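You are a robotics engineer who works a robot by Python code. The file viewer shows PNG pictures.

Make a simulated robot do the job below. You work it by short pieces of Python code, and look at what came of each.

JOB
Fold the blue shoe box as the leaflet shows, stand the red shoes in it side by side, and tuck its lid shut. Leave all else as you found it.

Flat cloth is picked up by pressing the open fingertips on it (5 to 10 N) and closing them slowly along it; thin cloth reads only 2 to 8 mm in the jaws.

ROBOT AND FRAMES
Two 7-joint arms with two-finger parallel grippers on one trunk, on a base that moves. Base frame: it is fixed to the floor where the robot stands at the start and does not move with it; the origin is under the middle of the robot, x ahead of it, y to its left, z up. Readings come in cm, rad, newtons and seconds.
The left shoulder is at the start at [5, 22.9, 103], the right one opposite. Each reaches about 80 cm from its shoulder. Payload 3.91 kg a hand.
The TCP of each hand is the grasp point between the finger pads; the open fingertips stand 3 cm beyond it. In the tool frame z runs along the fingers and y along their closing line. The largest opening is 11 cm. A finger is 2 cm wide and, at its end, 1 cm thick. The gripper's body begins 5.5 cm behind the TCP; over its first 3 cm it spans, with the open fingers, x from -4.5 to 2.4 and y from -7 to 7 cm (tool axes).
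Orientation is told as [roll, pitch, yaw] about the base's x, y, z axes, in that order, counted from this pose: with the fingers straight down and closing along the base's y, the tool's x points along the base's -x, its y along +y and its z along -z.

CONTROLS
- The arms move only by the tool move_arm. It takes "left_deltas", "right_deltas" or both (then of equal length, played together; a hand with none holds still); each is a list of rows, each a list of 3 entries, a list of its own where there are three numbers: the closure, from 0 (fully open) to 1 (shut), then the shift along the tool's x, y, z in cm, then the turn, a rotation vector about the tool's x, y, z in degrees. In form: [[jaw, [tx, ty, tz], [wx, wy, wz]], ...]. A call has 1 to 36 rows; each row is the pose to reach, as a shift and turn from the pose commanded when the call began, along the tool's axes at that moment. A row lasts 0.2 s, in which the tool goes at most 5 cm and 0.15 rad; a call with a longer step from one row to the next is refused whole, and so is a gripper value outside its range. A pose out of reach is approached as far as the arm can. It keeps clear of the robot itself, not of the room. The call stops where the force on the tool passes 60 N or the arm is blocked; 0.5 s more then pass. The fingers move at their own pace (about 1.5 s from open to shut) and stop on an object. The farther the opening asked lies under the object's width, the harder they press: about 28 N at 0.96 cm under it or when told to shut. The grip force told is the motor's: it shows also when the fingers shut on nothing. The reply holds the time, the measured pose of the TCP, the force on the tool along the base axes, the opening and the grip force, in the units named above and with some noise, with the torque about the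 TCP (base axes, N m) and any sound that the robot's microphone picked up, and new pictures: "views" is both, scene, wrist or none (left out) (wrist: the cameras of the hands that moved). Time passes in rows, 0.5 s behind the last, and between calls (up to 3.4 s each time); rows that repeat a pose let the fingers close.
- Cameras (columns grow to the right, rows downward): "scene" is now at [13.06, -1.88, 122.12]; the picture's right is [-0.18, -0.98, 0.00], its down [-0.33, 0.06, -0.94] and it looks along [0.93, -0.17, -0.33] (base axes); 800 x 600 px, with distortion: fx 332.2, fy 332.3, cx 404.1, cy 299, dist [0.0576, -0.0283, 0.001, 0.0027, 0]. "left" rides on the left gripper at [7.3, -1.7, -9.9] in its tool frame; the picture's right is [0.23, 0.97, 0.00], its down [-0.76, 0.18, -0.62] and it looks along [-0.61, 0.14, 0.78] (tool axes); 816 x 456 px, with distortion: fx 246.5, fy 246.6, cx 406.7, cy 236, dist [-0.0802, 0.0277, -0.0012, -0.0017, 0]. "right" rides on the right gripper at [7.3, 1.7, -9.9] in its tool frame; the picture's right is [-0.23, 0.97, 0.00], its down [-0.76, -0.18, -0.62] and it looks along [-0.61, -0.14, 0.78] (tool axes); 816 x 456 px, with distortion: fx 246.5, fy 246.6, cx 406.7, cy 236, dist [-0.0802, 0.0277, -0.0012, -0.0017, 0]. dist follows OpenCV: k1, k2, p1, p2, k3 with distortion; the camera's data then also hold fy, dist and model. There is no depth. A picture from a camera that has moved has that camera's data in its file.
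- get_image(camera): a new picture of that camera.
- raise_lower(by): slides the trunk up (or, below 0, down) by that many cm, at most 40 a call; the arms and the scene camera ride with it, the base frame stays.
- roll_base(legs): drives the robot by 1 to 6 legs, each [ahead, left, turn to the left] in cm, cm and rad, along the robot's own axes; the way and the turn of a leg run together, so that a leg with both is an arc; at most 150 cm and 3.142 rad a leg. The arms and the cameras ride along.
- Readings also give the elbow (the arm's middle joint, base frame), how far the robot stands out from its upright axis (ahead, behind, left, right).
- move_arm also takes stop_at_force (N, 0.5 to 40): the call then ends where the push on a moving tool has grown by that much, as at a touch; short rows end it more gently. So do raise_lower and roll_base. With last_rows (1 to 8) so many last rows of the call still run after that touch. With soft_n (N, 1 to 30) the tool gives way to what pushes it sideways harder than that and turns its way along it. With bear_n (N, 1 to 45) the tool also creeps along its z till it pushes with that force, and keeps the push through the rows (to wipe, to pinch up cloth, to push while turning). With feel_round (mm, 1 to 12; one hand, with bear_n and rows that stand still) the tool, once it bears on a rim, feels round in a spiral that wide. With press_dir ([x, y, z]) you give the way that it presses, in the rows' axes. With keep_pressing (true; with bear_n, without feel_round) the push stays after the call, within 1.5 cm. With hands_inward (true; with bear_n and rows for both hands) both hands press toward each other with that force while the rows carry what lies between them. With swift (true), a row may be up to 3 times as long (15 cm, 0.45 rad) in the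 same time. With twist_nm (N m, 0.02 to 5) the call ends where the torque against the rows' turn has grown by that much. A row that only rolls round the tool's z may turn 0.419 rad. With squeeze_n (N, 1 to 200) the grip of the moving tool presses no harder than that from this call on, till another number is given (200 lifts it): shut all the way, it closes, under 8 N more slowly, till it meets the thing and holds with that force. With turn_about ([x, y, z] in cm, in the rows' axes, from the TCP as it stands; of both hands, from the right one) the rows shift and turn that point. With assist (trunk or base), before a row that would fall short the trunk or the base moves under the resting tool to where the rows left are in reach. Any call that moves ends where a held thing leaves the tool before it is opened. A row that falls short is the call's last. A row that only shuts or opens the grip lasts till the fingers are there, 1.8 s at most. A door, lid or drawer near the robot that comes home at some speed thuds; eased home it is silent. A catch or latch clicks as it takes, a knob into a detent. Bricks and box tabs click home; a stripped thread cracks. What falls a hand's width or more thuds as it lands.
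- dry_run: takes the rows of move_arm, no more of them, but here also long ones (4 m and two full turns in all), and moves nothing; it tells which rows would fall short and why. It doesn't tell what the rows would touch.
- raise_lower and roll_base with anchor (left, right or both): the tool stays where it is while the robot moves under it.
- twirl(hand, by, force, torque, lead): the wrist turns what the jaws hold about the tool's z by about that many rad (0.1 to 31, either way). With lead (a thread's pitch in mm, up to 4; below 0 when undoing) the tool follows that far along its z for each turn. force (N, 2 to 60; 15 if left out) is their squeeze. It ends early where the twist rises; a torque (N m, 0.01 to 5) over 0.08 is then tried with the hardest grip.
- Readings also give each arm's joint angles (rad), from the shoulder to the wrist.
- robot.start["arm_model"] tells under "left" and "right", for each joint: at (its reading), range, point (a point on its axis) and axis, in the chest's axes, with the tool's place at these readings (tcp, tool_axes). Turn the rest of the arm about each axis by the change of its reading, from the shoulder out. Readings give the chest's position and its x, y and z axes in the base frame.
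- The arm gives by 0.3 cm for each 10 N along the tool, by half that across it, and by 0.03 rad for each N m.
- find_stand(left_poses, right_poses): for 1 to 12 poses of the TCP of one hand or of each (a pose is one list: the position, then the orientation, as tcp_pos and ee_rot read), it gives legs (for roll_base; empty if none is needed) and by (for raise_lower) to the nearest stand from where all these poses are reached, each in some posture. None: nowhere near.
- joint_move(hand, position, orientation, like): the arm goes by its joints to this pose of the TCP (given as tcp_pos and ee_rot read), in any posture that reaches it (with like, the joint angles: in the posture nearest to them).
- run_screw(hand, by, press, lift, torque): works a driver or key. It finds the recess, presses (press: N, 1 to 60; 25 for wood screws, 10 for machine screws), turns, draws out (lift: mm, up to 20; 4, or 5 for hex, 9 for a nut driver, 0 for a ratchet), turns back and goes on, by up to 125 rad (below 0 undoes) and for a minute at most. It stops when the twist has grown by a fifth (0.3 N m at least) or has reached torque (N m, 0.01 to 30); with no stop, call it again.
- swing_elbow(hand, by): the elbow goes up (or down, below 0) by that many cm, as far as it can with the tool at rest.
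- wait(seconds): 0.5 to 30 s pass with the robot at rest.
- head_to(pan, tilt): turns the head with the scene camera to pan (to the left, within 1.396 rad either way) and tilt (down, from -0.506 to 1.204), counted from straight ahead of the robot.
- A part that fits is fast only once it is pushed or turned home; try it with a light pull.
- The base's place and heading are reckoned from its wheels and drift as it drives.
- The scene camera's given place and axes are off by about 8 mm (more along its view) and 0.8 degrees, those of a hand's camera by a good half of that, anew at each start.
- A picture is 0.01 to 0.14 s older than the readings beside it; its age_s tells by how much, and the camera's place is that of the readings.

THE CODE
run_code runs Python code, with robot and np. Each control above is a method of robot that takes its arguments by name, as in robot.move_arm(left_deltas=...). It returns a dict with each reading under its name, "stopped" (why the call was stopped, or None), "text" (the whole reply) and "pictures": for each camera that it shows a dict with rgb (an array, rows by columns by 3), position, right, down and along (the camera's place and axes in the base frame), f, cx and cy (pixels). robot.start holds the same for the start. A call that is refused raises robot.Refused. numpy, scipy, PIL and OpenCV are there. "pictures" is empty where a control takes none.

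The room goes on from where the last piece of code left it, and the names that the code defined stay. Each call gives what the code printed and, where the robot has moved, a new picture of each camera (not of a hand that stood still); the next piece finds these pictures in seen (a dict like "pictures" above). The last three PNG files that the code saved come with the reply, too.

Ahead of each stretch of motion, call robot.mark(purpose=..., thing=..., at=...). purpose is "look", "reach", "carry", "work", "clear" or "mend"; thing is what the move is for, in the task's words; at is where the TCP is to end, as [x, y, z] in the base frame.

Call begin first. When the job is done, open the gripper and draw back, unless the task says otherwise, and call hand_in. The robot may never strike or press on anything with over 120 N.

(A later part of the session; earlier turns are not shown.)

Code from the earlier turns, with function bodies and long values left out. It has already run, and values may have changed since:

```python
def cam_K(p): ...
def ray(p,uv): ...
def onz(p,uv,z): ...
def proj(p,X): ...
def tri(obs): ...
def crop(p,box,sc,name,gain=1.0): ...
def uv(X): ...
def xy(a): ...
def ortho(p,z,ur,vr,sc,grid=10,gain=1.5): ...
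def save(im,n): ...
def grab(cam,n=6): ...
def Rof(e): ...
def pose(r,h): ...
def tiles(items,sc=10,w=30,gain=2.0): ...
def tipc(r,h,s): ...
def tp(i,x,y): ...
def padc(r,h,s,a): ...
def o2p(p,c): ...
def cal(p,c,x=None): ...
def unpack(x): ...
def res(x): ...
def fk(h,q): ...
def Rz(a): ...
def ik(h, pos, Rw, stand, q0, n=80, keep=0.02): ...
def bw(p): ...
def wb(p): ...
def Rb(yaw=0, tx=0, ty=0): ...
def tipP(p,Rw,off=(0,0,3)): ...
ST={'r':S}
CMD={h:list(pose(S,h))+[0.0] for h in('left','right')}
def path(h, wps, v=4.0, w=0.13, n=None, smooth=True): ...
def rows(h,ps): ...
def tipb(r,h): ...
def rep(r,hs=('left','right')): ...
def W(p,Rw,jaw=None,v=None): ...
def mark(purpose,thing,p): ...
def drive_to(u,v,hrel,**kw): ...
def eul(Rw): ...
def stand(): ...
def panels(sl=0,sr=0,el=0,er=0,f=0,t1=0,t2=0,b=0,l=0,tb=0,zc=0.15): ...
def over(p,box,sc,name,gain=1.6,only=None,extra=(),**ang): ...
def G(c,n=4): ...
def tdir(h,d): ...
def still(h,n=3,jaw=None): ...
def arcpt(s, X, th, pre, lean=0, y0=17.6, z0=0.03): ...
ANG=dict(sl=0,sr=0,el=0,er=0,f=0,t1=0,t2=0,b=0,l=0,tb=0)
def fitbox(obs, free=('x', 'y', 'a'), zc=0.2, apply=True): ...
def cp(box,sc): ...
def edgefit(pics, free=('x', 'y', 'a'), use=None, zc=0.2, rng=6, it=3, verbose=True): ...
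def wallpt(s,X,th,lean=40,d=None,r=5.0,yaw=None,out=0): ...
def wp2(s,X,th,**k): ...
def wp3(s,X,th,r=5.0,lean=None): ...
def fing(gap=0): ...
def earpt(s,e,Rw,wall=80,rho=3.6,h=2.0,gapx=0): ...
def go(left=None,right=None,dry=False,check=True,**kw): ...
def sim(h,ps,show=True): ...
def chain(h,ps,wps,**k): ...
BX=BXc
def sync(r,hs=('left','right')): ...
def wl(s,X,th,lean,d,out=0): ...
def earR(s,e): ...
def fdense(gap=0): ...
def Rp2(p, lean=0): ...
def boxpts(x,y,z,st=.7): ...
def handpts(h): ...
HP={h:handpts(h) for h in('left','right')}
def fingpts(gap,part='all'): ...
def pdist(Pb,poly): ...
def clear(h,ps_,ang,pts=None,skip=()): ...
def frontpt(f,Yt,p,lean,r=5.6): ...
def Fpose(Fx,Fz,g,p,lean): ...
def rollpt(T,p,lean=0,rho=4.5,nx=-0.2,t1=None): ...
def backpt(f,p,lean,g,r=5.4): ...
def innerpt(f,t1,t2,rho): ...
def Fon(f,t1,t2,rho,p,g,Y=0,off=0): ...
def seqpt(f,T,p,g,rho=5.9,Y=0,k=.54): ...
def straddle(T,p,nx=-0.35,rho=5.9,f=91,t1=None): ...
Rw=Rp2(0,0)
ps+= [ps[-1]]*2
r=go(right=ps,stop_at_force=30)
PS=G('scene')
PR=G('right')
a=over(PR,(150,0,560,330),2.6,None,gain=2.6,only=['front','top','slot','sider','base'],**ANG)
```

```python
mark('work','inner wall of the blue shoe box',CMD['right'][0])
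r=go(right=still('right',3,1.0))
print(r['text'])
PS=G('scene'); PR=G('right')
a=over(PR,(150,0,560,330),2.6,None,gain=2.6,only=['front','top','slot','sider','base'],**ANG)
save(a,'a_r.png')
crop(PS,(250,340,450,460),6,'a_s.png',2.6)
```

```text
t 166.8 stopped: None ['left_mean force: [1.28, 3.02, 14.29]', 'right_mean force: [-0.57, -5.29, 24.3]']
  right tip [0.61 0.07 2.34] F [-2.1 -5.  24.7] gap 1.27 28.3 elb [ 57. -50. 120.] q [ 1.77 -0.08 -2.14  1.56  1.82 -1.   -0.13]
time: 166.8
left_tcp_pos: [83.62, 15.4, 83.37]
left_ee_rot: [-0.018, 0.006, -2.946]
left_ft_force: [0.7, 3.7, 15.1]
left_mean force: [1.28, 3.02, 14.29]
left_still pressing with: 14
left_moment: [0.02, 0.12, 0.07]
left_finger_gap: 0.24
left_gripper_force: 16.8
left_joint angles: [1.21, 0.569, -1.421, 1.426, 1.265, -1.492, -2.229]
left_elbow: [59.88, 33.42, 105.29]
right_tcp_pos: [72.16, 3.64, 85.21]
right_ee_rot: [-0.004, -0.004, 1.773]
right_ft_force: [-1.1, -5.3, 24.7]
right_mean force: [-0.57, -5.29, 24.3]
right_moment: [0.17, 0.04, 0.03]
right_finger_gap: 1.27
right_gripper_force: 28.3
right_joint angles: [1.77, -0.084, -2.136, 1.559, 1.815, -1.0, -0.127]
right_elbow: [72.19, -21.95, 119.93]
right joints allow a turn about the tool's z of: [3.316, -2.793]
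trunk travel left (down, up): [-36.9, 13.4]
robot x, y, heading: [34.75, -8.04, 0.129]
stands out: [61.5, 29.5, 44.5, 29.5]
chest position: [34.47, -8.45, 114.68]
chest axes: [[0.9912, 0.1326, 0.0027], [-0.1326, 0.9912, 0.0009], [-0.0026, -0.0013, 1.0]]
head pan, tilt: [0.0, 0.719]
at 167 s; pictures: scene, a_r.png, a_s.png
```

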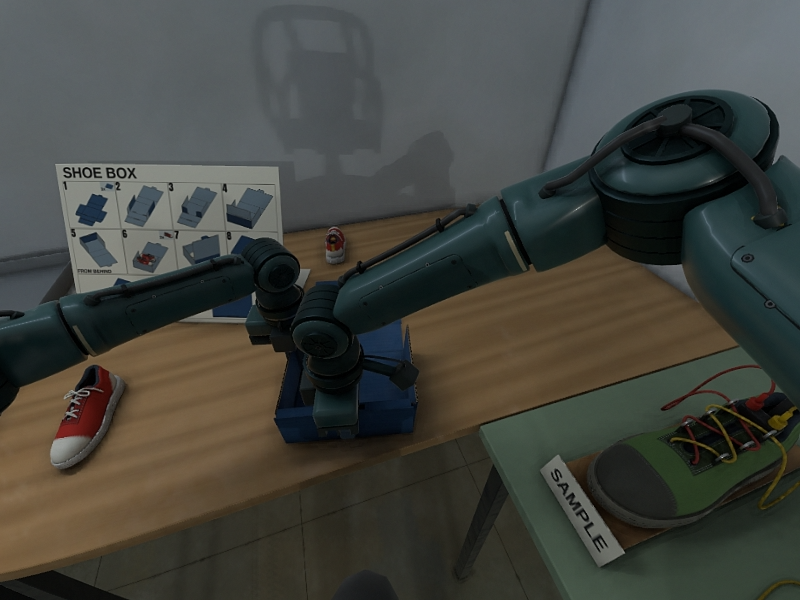

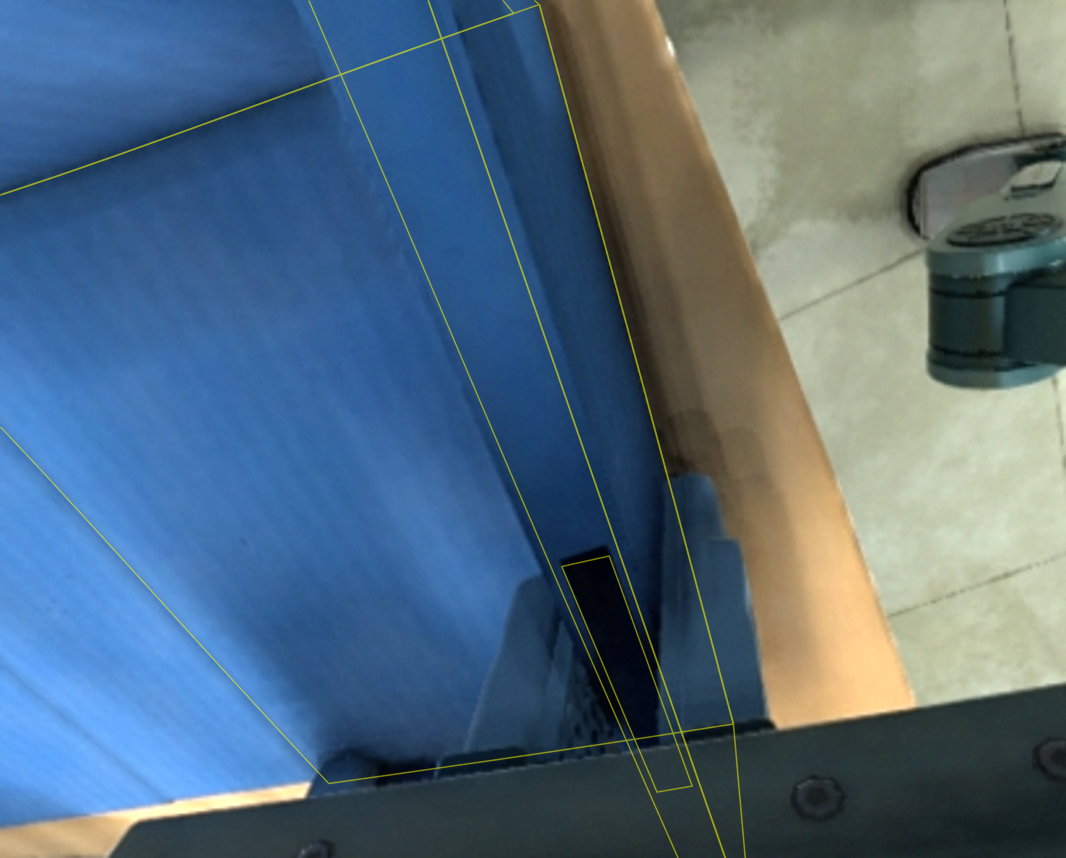

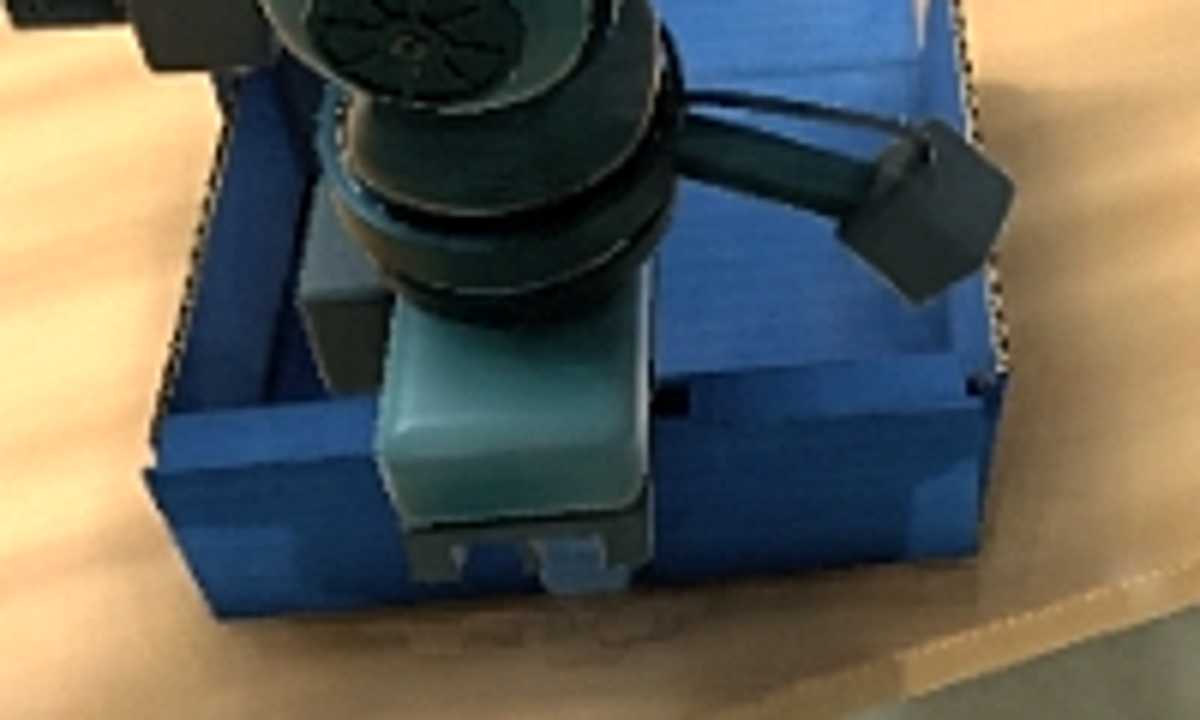

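```python
ps=path('right',[W((0.42,0.05,0.1),Rw,1.0)],n=6)
ps+= [ps[-1]]*2
mark('work','inner wall of the blue shoe box',ps[-1][0])
r=go(right=ps,stop_at_force=22,squeeze_n=12)
print(r['text'])
PS=G('scene'); PR=G('right')
a=over(PR,(150,0,560,330),2.6,None,gain=2.6,only=['front','top','slot','sider','base'],**ANG)
save(a,'a_r.png')
crop(PS,(250,340,450,460),6,'a_s.png',2.6)
```

```text
t 168.6 stopped: stopped in row 7 (right hand): the force on the tool changed by as much as was asked; the commanded pose now lies on the row's line, as far along as the tool got []
  right tip [0.66 0.1  2.34] F [-0.9 -2.8  4.6] gap 1.3 11.8 elb [ 57. -50. 120.] q [ 1.76 -0.08 -2.13  1.56  1.81 -1.01 -0.13]
time: 168.6
left_tcp_pos: [83.64, 15.41, 83.37]
left_ee_rot: [-0.016, 0.006, -2.946]
left_ft_force: [-1.5, 2.5, 16.6]
left_still pressing with: 14
left_moment: [-0.02, 0.12, 0.11]
left_finger_gap: 0.24
left_gripper_force: 16.8
left_joint angles: [1.211, 0.569, -1.419, 1.431, 1.265, -1.492, -2.227]
left_elbow: [59.88, 33.42, 105.29]
right_tcp_pos: [72.22, 3.68, 85.21]
right_ee_rot: [0.0, -0.005, 1.773]
right_ft_force: [-0.3, -2.9, 4.6]
right_moment: [0.03, 0.02, -0.04]
right_finger_gap: 1.3
right_gripper_force: 11.8
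right_joint angles: [1.765, -0.079, -2.126, 1.557, 1.812, -1.011, -0.129]
right_elbow: [72.61, -22.39, 119.57]
right joints allow a turn about the tool's z of: [3.316, -2.793]
trunk travel left (down, up): [-36.8, 13.5]
robot x, y, heading: [34.75, -8.04, 0.129]
stands out: [61.5, 29.5, 44.6, 29.5]
chest position: [34.57, -8.43, 114.73]
chest axes: [[0.9911, 0.1328, 0.0018], [-0.1328, 0.9911, 0.0005], [-0.0017, -0.0007, 1.0]]
head pan, tilt: [0.0, 0.719]
stopped in row 7 (right hand): the force on the tool changed by as much as was asked; the commanded pose now lies on the row's line, as far along as the tool got
at 169 s; pictures: scene, a_r.png, a_s.png
```

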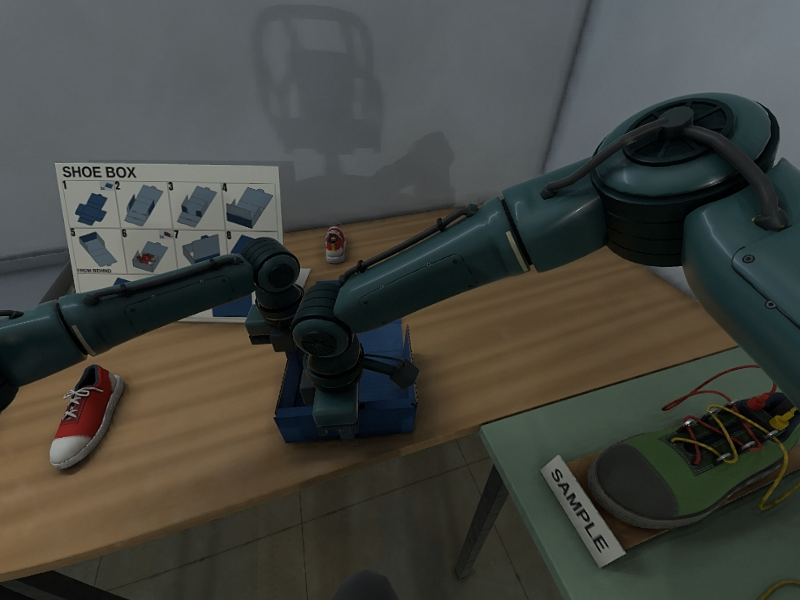

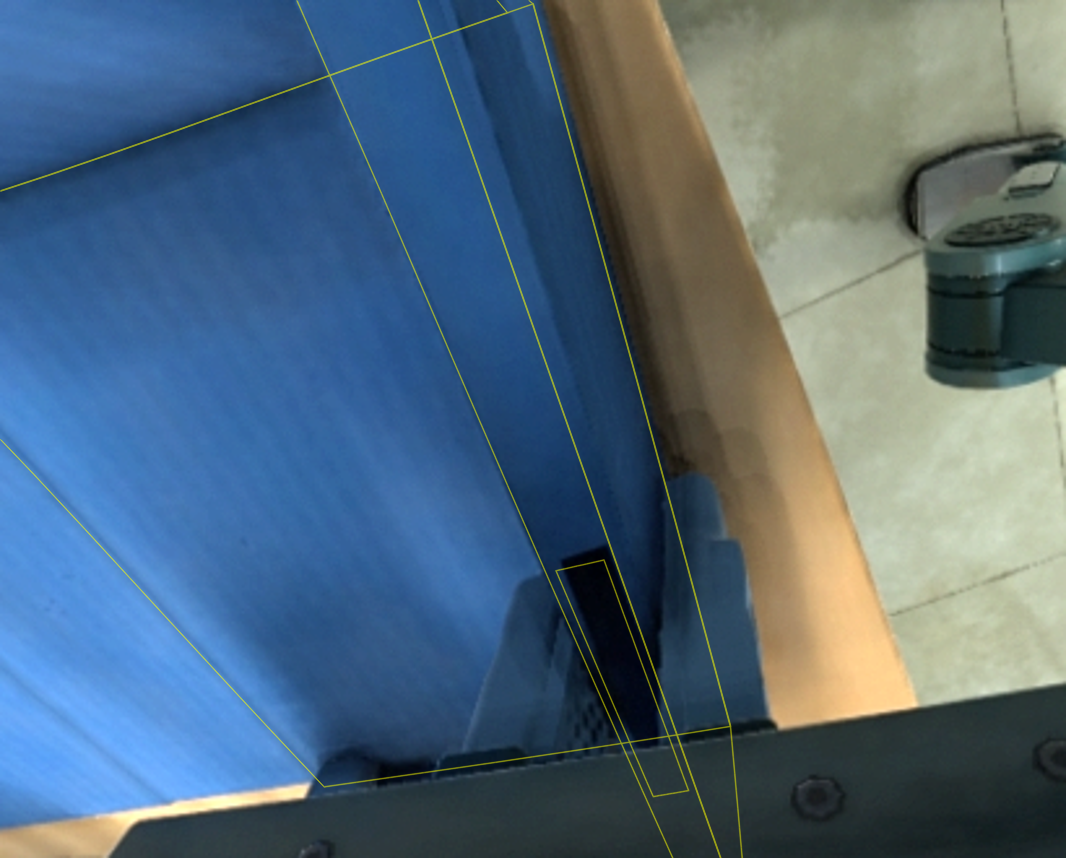

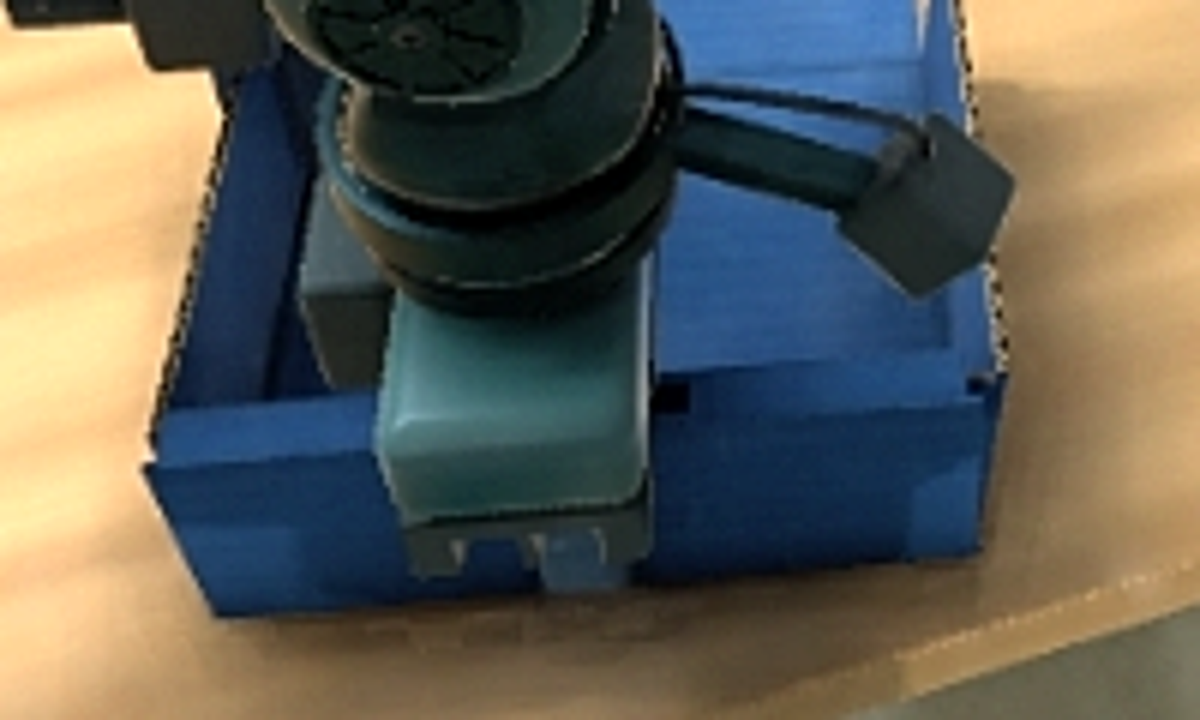

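```python
print(wb(CMD['left'][0]+3*CMD['left'][1][:,2]), wb(CMD['right'][0]+3*CMD['right'][1][:,2]))
Rc0=CMD['left'][1];t0=wb(CMD['left'][0]+3*Rc0[:,2])
Rl=Rb(-180,-35,0)
print(Rl[:,2]@Rz(BX['a']),Rl[:,1]@Rz(BX['a']))
def edgeW(p,Rw,jaw=1.0): # lowest tip edge at p
    s=-np.sign(Rw[2,1]);return (tipP(p,Rw,(0,s*1.0,3)),Rw,jaw)
ps=[(CMD['left'][0],Rc0,1-1.6/11)]
ps=chain('left',ps,[W(t0+[0,0,4],Rc0,1-1.6/11),W(t0+[-.5,0,8.3],Rb(-180,-3,0),1-1.6/11),W((8,9.3,10.2),Rb(-180,-22,0),1.0),edgeW((1.6,7.2,8.7),Rl)],v=3.5)
sim('left',ps)
from scipy.spatial import cKDTree
pr_,Rr_=pose(ST['r'],'right');tr=cKDTree(pr_+HP['right']@Rr_.T)
for p in ps: print(round(tr.query(p[0]+HP['left']@p[1].T)[0].min(),1),end=' ')
print(HP['left'].min(0),HP['left'].max(0))
go(left=ps,dry=True)
```

```text
[14.233  9.449  0.105] [0.675 0.145 2.202]
[ 0.    -0.574 -0.819] [ 0.    -0.819  0.574]
[14.2  9.4  0.1] [ 1.21  0.58 -1.42  1.43  1.26 -1.49 -2.23] 0.0 [ 68.   5. 105.]
[14.2  9.4  3.6] [ 1.26  0.59 -1.4   1.47  1.3  -1.55 -2.22] 0.0 [ 69.   6. 107.]
[14.   9.4  7.4] [ 1.3   0.63 -1.35  1.52  1.37 -1.6  -2.21] 0.0 [ 69.   7. 108.]
[13.   9.4  9. ] [ 1.29  0.7  -1.29  1.59  1.43 -1.56 -2.21] 0.0 [ 68.   9. 108.]
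[10.7  9.3  9.8] [ 1.23  0.8  -1.23  1.71  1.5  -1.49 -2.21] 0.0 [ 66.  12. 108.]
[ 8.   9.3 10.2] [ 1.16  0.92 -1.17  1.84  1.58 -1.38 -2.22] 0.0 [ 64.  15. 107.]
[ 5.1  8.3 10. ] [ 1.07  1.   -1.14  1.95  1.62 -1.26 -2.22] 0.0 [ 63.  18. 107.]
[1.6 6.4 9.3] [ 0.98  1.07 -1.13  2.08  1.63 -1.11 -2.2 ] 0.0 [ 61.  19. 106.]
3.9 4.0 4.3 3.6 3.4 3.5 2.4 1.3 [ -4.5  -7.  -24. ] [ 9.8  7.  -5.5]
dry 8 every row is in reach
at 169 s; pictures: scene
```

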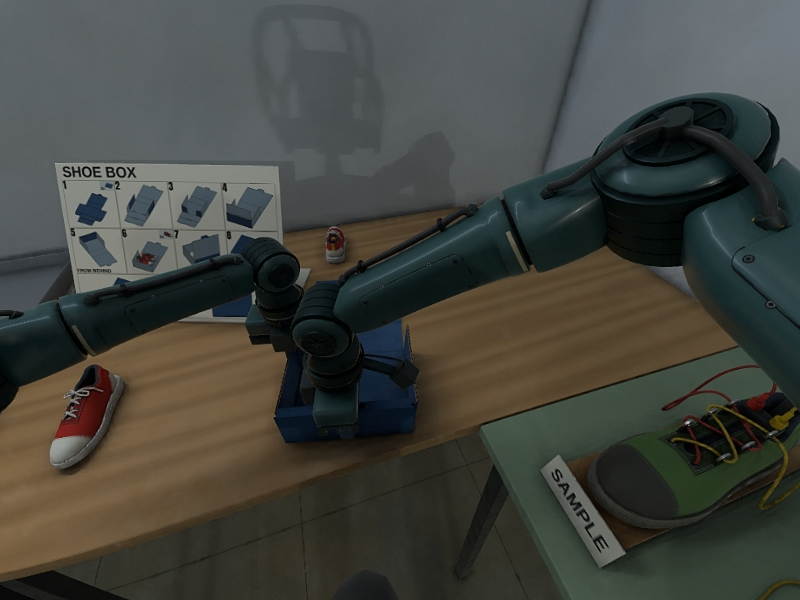

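```python
Rl=Rb(-180,-39,0)
ps=[(CMD['left'][0],Rc0,1-1.6/11)]
ps=chain('left',ps,[W(t0+[0,0,4],Rc0,1-1.6/11),W(t0+[-.5,0,8.6],Rb(-180,-3,0),1-1.6/11),W((8,9.3,10.4),Rb(-180,-24,0),1.0),edgeW((1.6,7.2,8.7),Rl)],v=3.5)
mark('reach','top of the inner wall of the blue shoe box',ps[-1][0])
r=go(left=ps)
print(wb(CMD['left'][0]+3*CMD['left'][1][:,2]));sync(r,['left'])
PS=G('scene'); PL=G('left')
over(PL,(150,0,750,400),2,'a_l.png',gain=2.2,only=['front','top','slot','sidel','base','inner','slotl','slotr'],**ANG)
crop(PL,(150,0,750,400),2,'a_l0.png',2.2)
```

```text
t 171.7 stopped: None []
  left tip [1.37 6.26 8.72] F [-0.8 -0.  -0.1] gap 0.0 20.6 elb [ 60.  20. 106.] q [ 0.91  1.08 -1.11  2.06  1.67 -1.05 -2.27]
[1.6   6.423 9.329]
at 172 s; pictures: scene, left, a_l.png, a_l0.png
```

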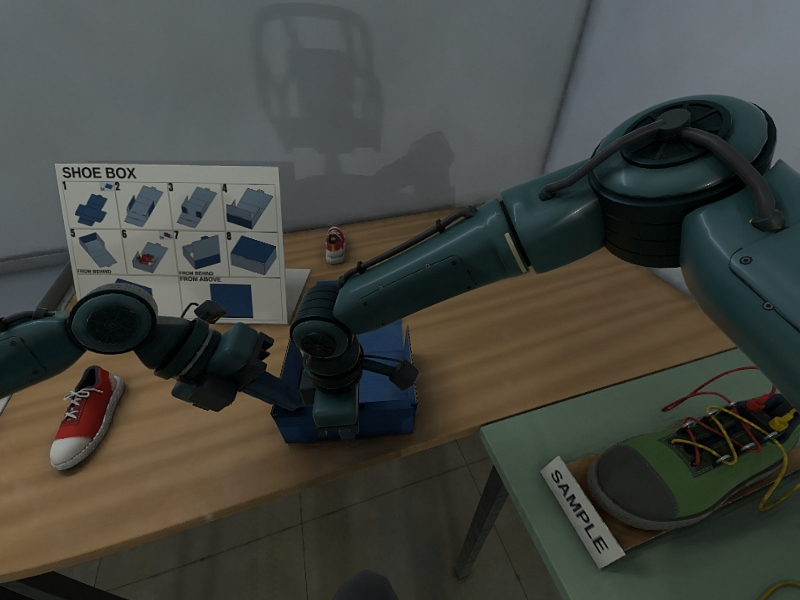

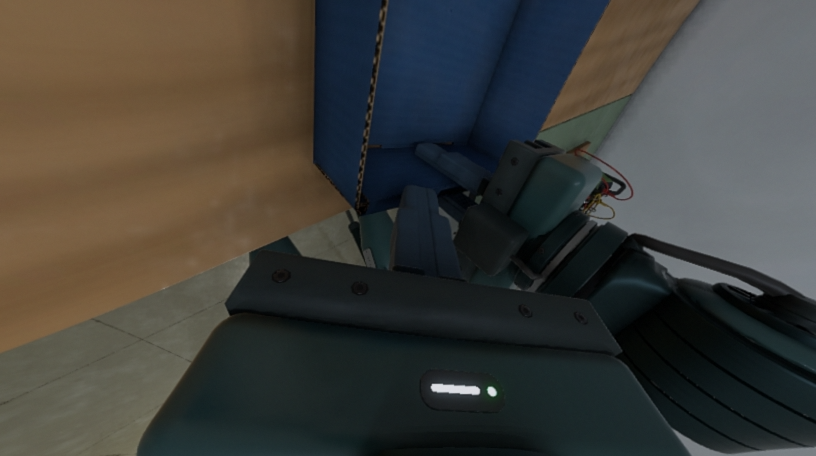

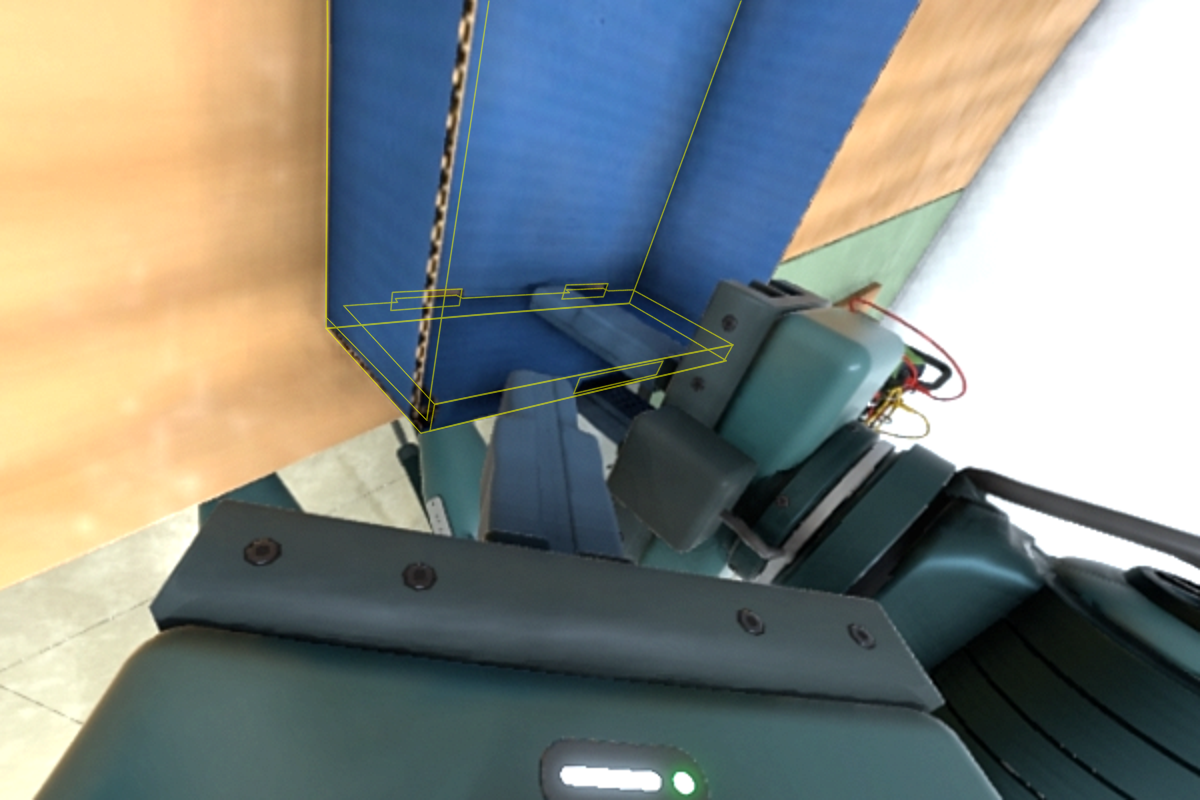

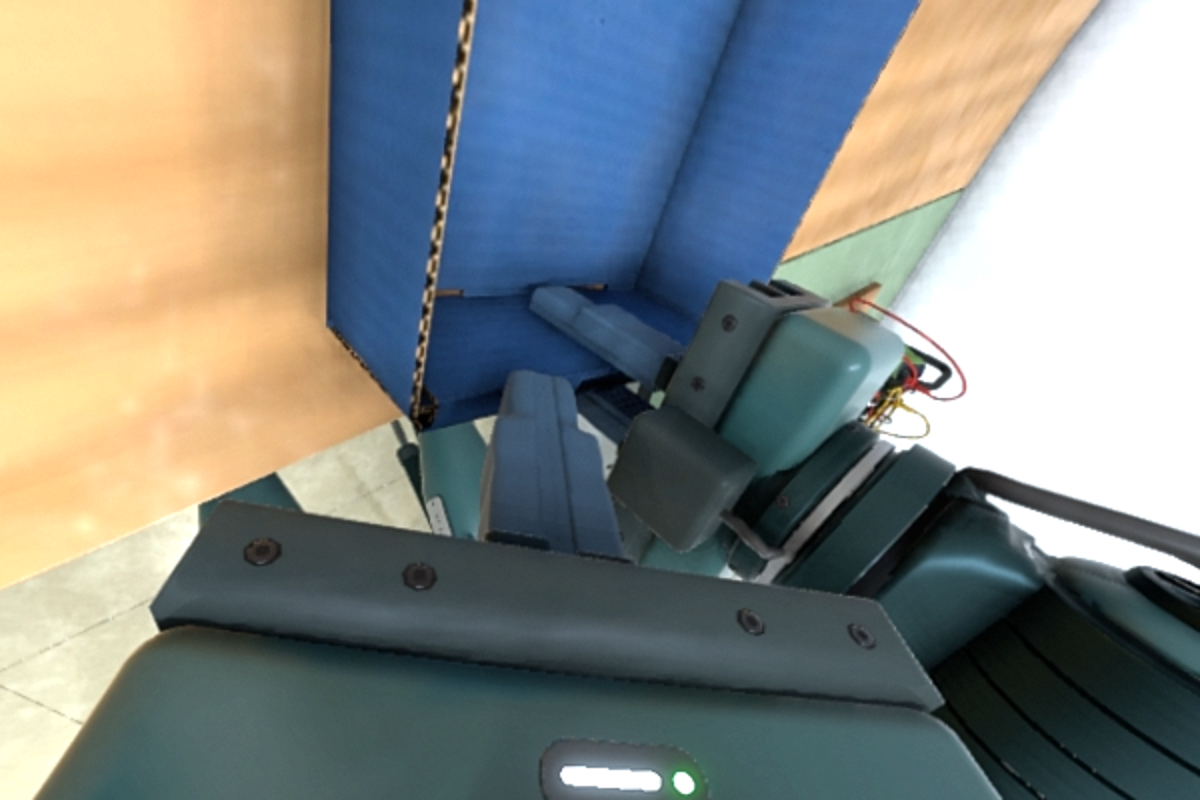

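```python
PL=G('left',8)
crop(PL,(350,120,480,220),9,'a_l0.png',3.0)
over(PL,(350,120,480,220),9,'a_l.png',gain=3,only=['top','base','inner','slotl','slotr'],**ANG)
crop(G('scene',8),(60,160,290,330),5,'a_s.png',1.7)
```

```text
at 172 s; pictures: a_l0.png, a_l.png, a_s.png
```

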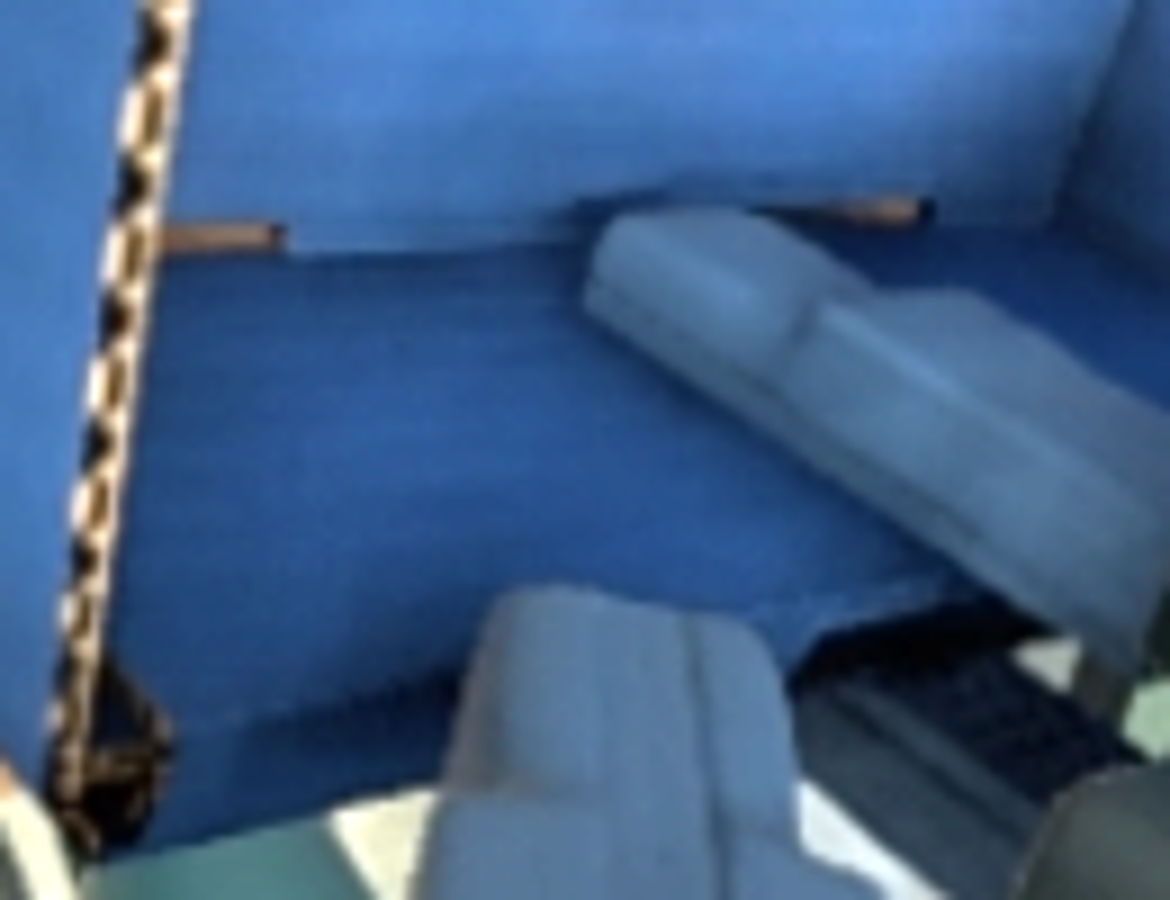

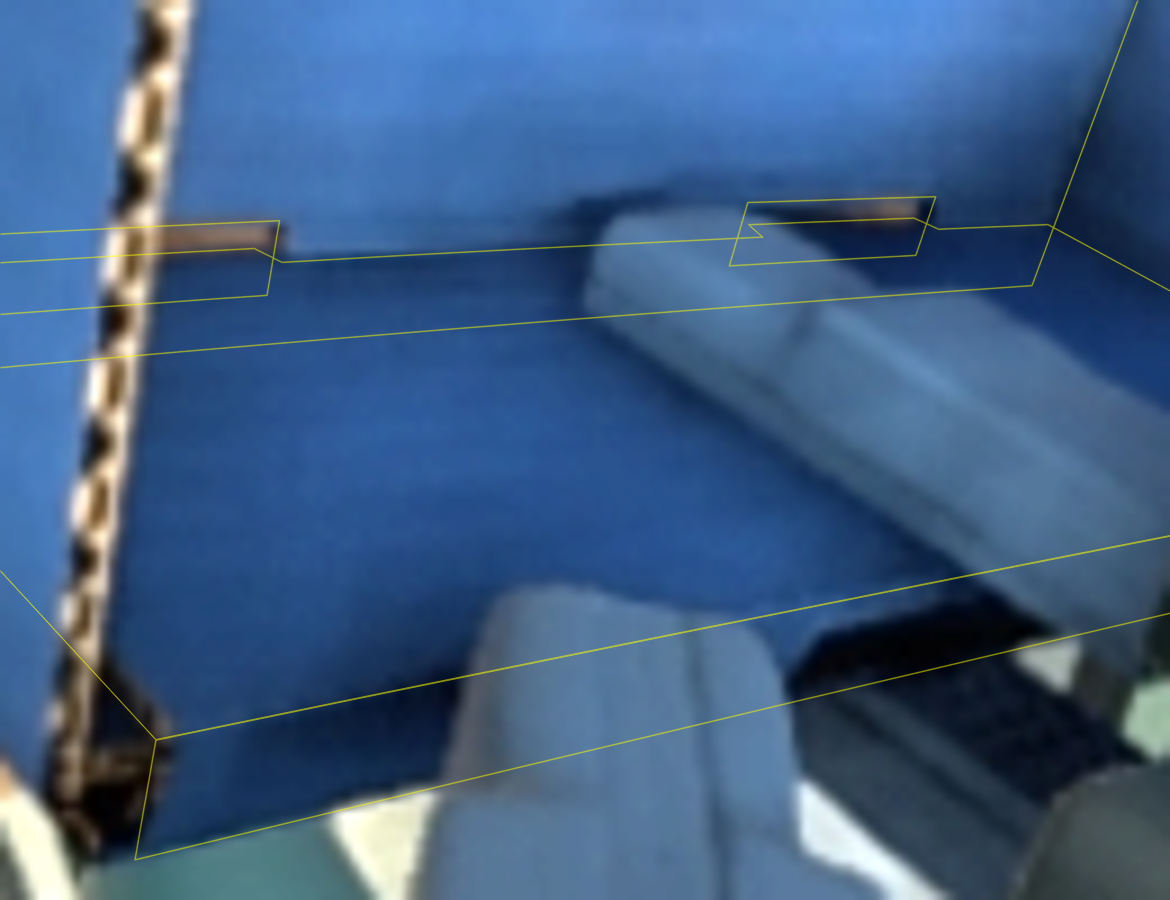

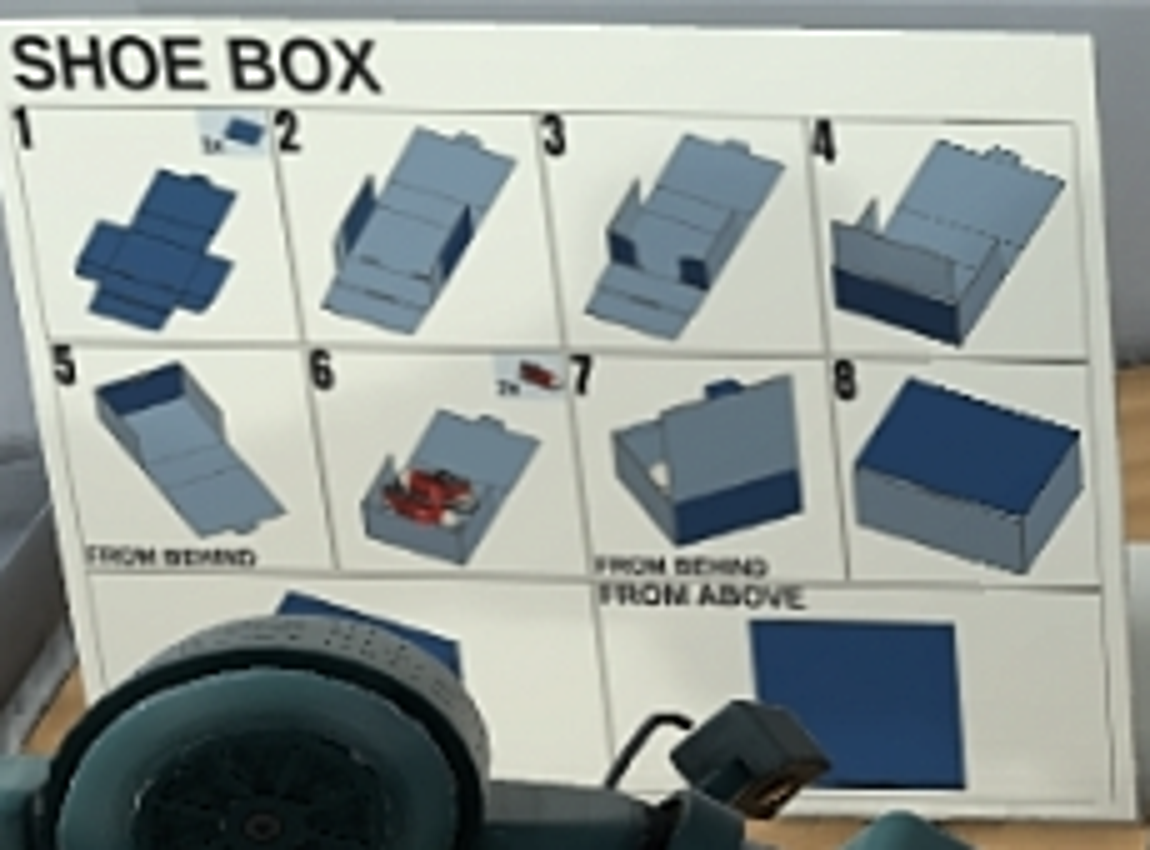

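```python
ps=path('left',[edgeW((1.6,7.1,7.7),Rl),edgeW((1.6,7.0,6.0),Rl)],n=7)
mark('work','top of the inner wall of the blue shoe box',edgeW((1.6,7.1,7.4),Rl)[0])
r=go(left=ps,right=still('right',7),stop_at_force=28,squeeze_n=5)
print(r['text'])
PL=G('left',8)
crop(PL,(350,120,480,220),9,'a_l0.png',3.0)
over(PL,(350,120,480,220),9,'a_l.png',gain=3,only=['top','base','inner','slotl','slotr'],**ANG)
```

```text
t 173.8 stopped: stopped in row 7 (left hand): the force on the tool changed by as much as was asked; the commanded pose now lies on the row's line, as far along as the tool got []
  left tip [1.7  6.26 8.32] F [-2.4 -1.3  6.3] gap 0.0 20.1 elb [ 60.  20. 105.] q [ 0.89  1.08 -1.1   2.04  1.69 -1.03 -2.32]
  right tip [0.69 0.04 2.35] F [-0.6  1.2  2.3] gap 1.33 6.1 elb [ 57. -50. 120.] q [ 1.76 -0.08 -2.13  1.55  1.81 -1.01 -0.13]
time: 173.8
left_tcp_pos: [71.61, 11.83, 90.48]
left_ee_rot: [0.701, -0.003, -2.942]
left_ft_force: [-2.1, -1.8, 6.3]
left_moment: [-0.13, 0.08, -0.01]
left_finger_gap: 0.0
left_gripper_force: 20.1
left_joint angles: [0.887, 1.08, -1.096, 2.042, 1.691, -1.028, -2.318]
left_elbow: [46.44, 43.11, 105.3]
right_tcp_pos: [72.27, 3.63, 85.22]
right_ee_rot: [0.002, -0.004, 1.77]
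right_ft_force: [-0.8, 1.1, 2.3]
right_moment: [0.03, 0.01, -0.04]
right_finger_gap: 1.33
right_gripper_force: 6.1
right_joint angles: [1.761, -0.082, -2.128, 1.55, 1.81, -1.012, -0.129]
right_elbow: [72.55, -22.24, 119.64]
left joints allow a turn about the tool's z of: [0.698, -5.236]
right joints allow a turn about the tool's z of: [3.316, -2.793]
trunk travel left (down, up): [-36.9, 13.4]
robot x, y, heading: [34.75, -8.05, 0.129]
stands out: [48.8, 29.5, 56.3, 29.5]
chest position: [34.75, -8.38, 114.82]
chest axes: [[0.9912, 0.1325, 0.0008], [-0.1325, 0.9912, 0.0002], [-0.0008, -0.0003, 1.0]]
head pan, tilt: [0.0, 0.719]
stopped in row 7 (left hand): the force on the tool changed by as much as was asked; the commanded pose now lies on the row's line, as far along as the tool got
at 174 s; pictures: scene, left, a_l0.png, a_l.png
```

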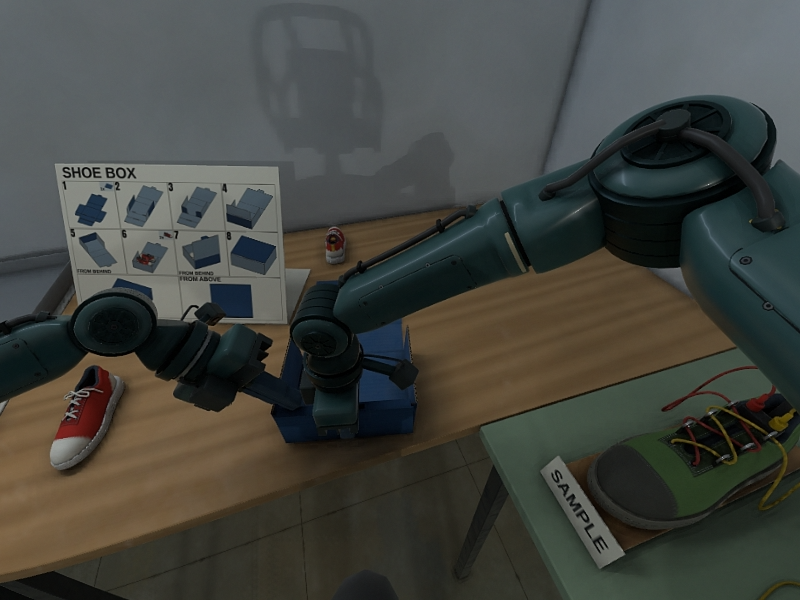

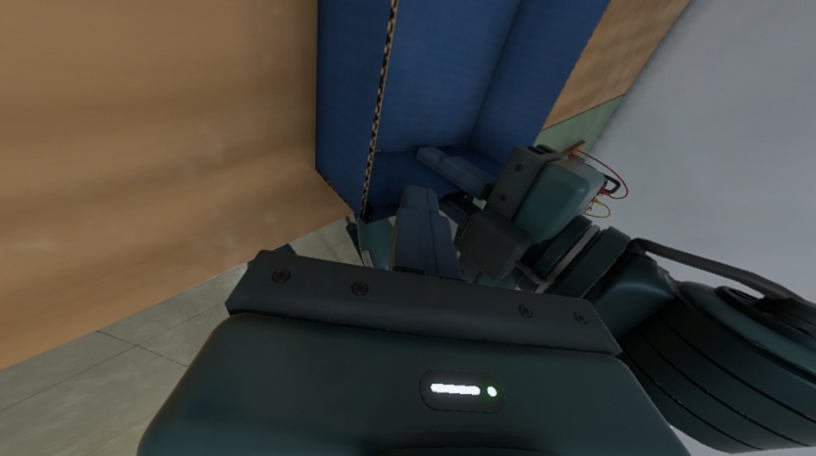

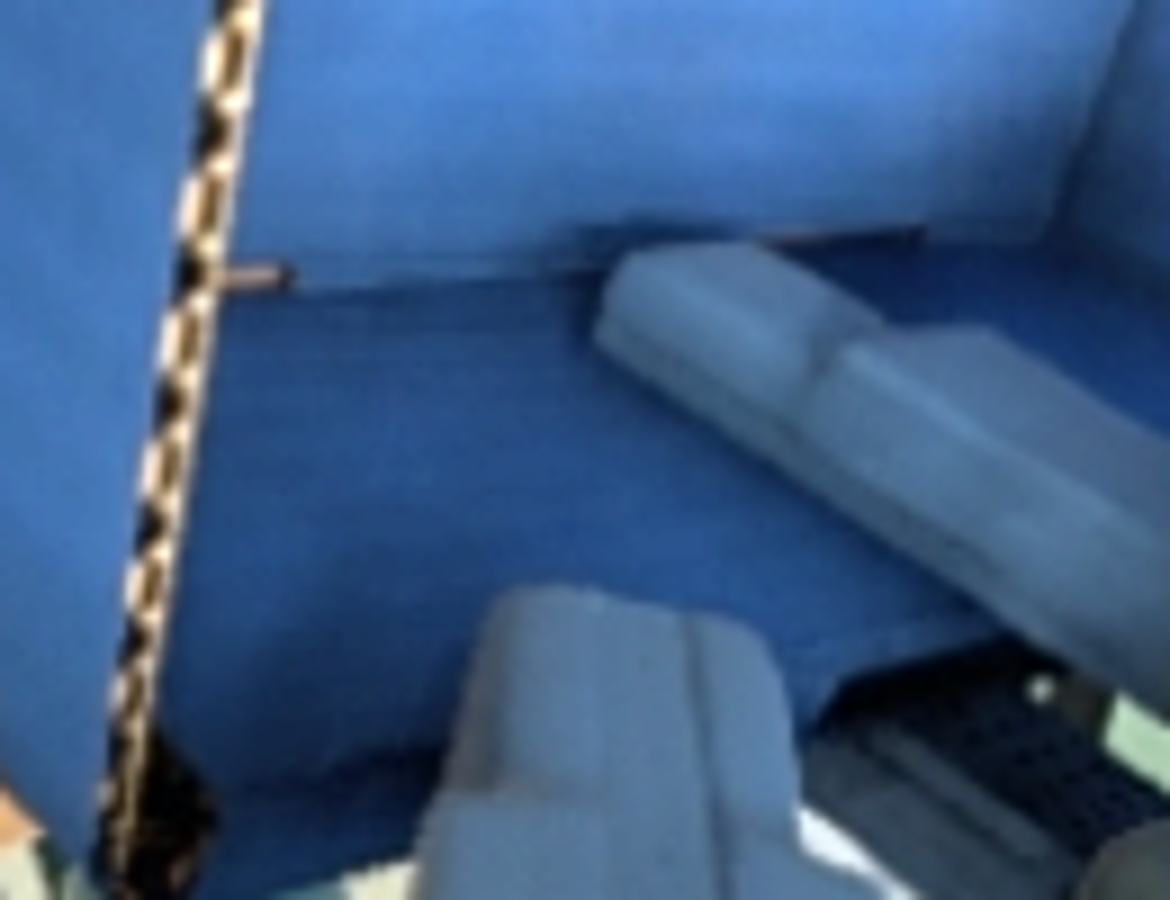

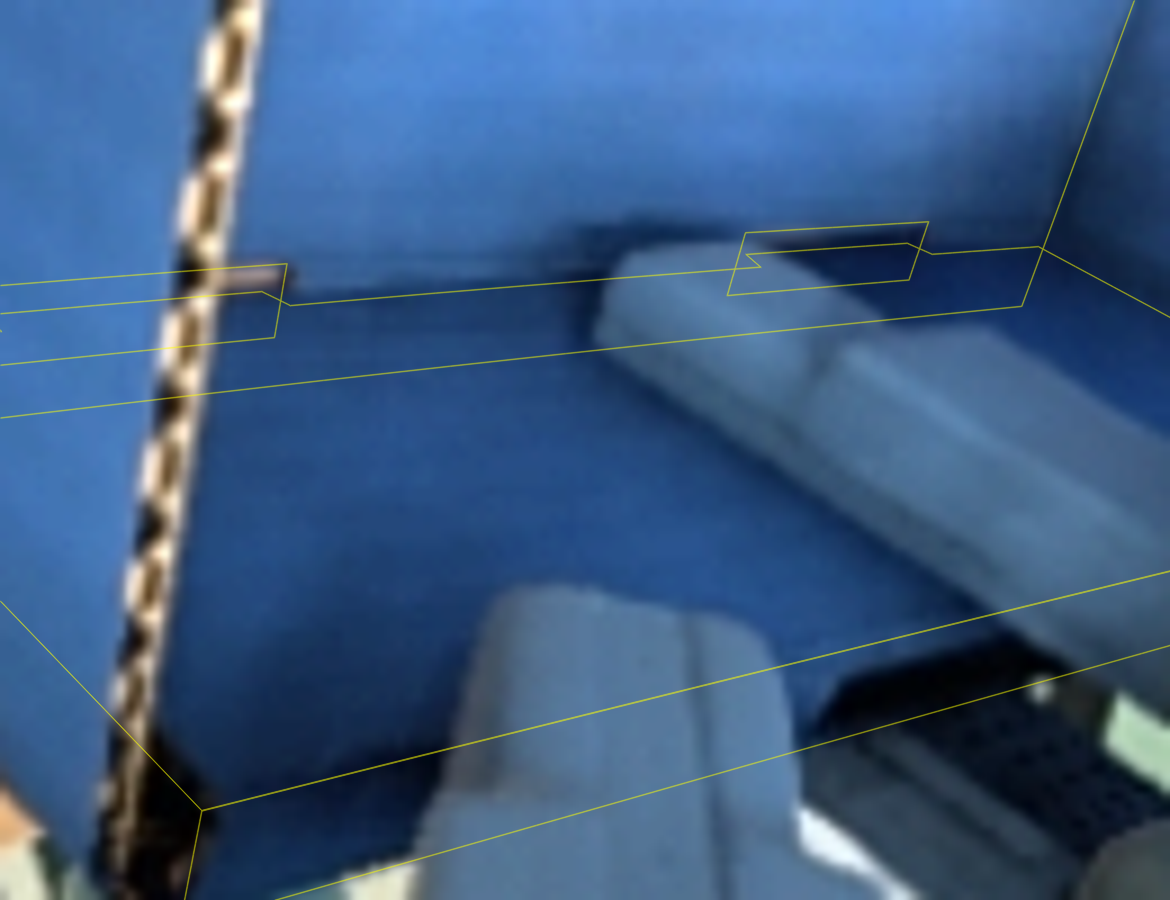

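```python
PS=G('scene',8);PR=G('right',8)
bx0=dict(BX);
edgefit([PS],use={'sider':[(1,2),(2,3)],'sidel':[(1,2),(2,3)]},free=('sl','sr'))
for s in (82.5,85,87,90):
    pn=panels(**{**ANG,'sr':s});print(s,pn['earr'].round(2).tolist())
over(PS,(260,300,440,460),6,'a_s.png',gain=2.2,only=['front','top','sider','sidel','earr'],**ANG)
crop(PS,(370,370,430,445),14,'a_s0.png',3)
over(PL,(300,0,620,260),3.5,'a_l.png',gain=2.5,only=['top','sidel','sider','earl'],**ANG)
```

```text
n 19 rms 0.33 uv [ 66.58 -26.54  79.87] rel -12.84 {'sl': 89.2, 'sr': 86.8, 'el': 91.0, 'er': 91.0, 'f': 90.0, 't1': 88.0, 't2': 92.0}
82.5 [[0.47, -9.47, 0.53], [0.47, -10.32, 7.02], [0.51, -7.85, 7.35], [0.56, -5.23, 6.75], [0.56, -4.49, 1.18]]
85 [[0.47, -9.45, 0.53], [0.47, -10.02, 7.05], [0.51, -7.53, 7.27], [0.56, -4.94, 6.56], [0.56, -4.45, 0.97]]
87 [[0.47, -9.44, 0.53], [0.47, -9.78, 7.07], [0.51, -7.29, 7.2], [0.56, -4.72, 6.4], [0.56, -4.43, 0.79]]
90 [[0.47, -9.42, 0.53], [0.47, -9.42, 7.08], [0.51, -6.92, 7.08], [0.56, -4.4, 6.15], [0.56, -4.4, 0.53]]
at 174 s; pictures: a_s.png, a_s0.png, a_l.png
```

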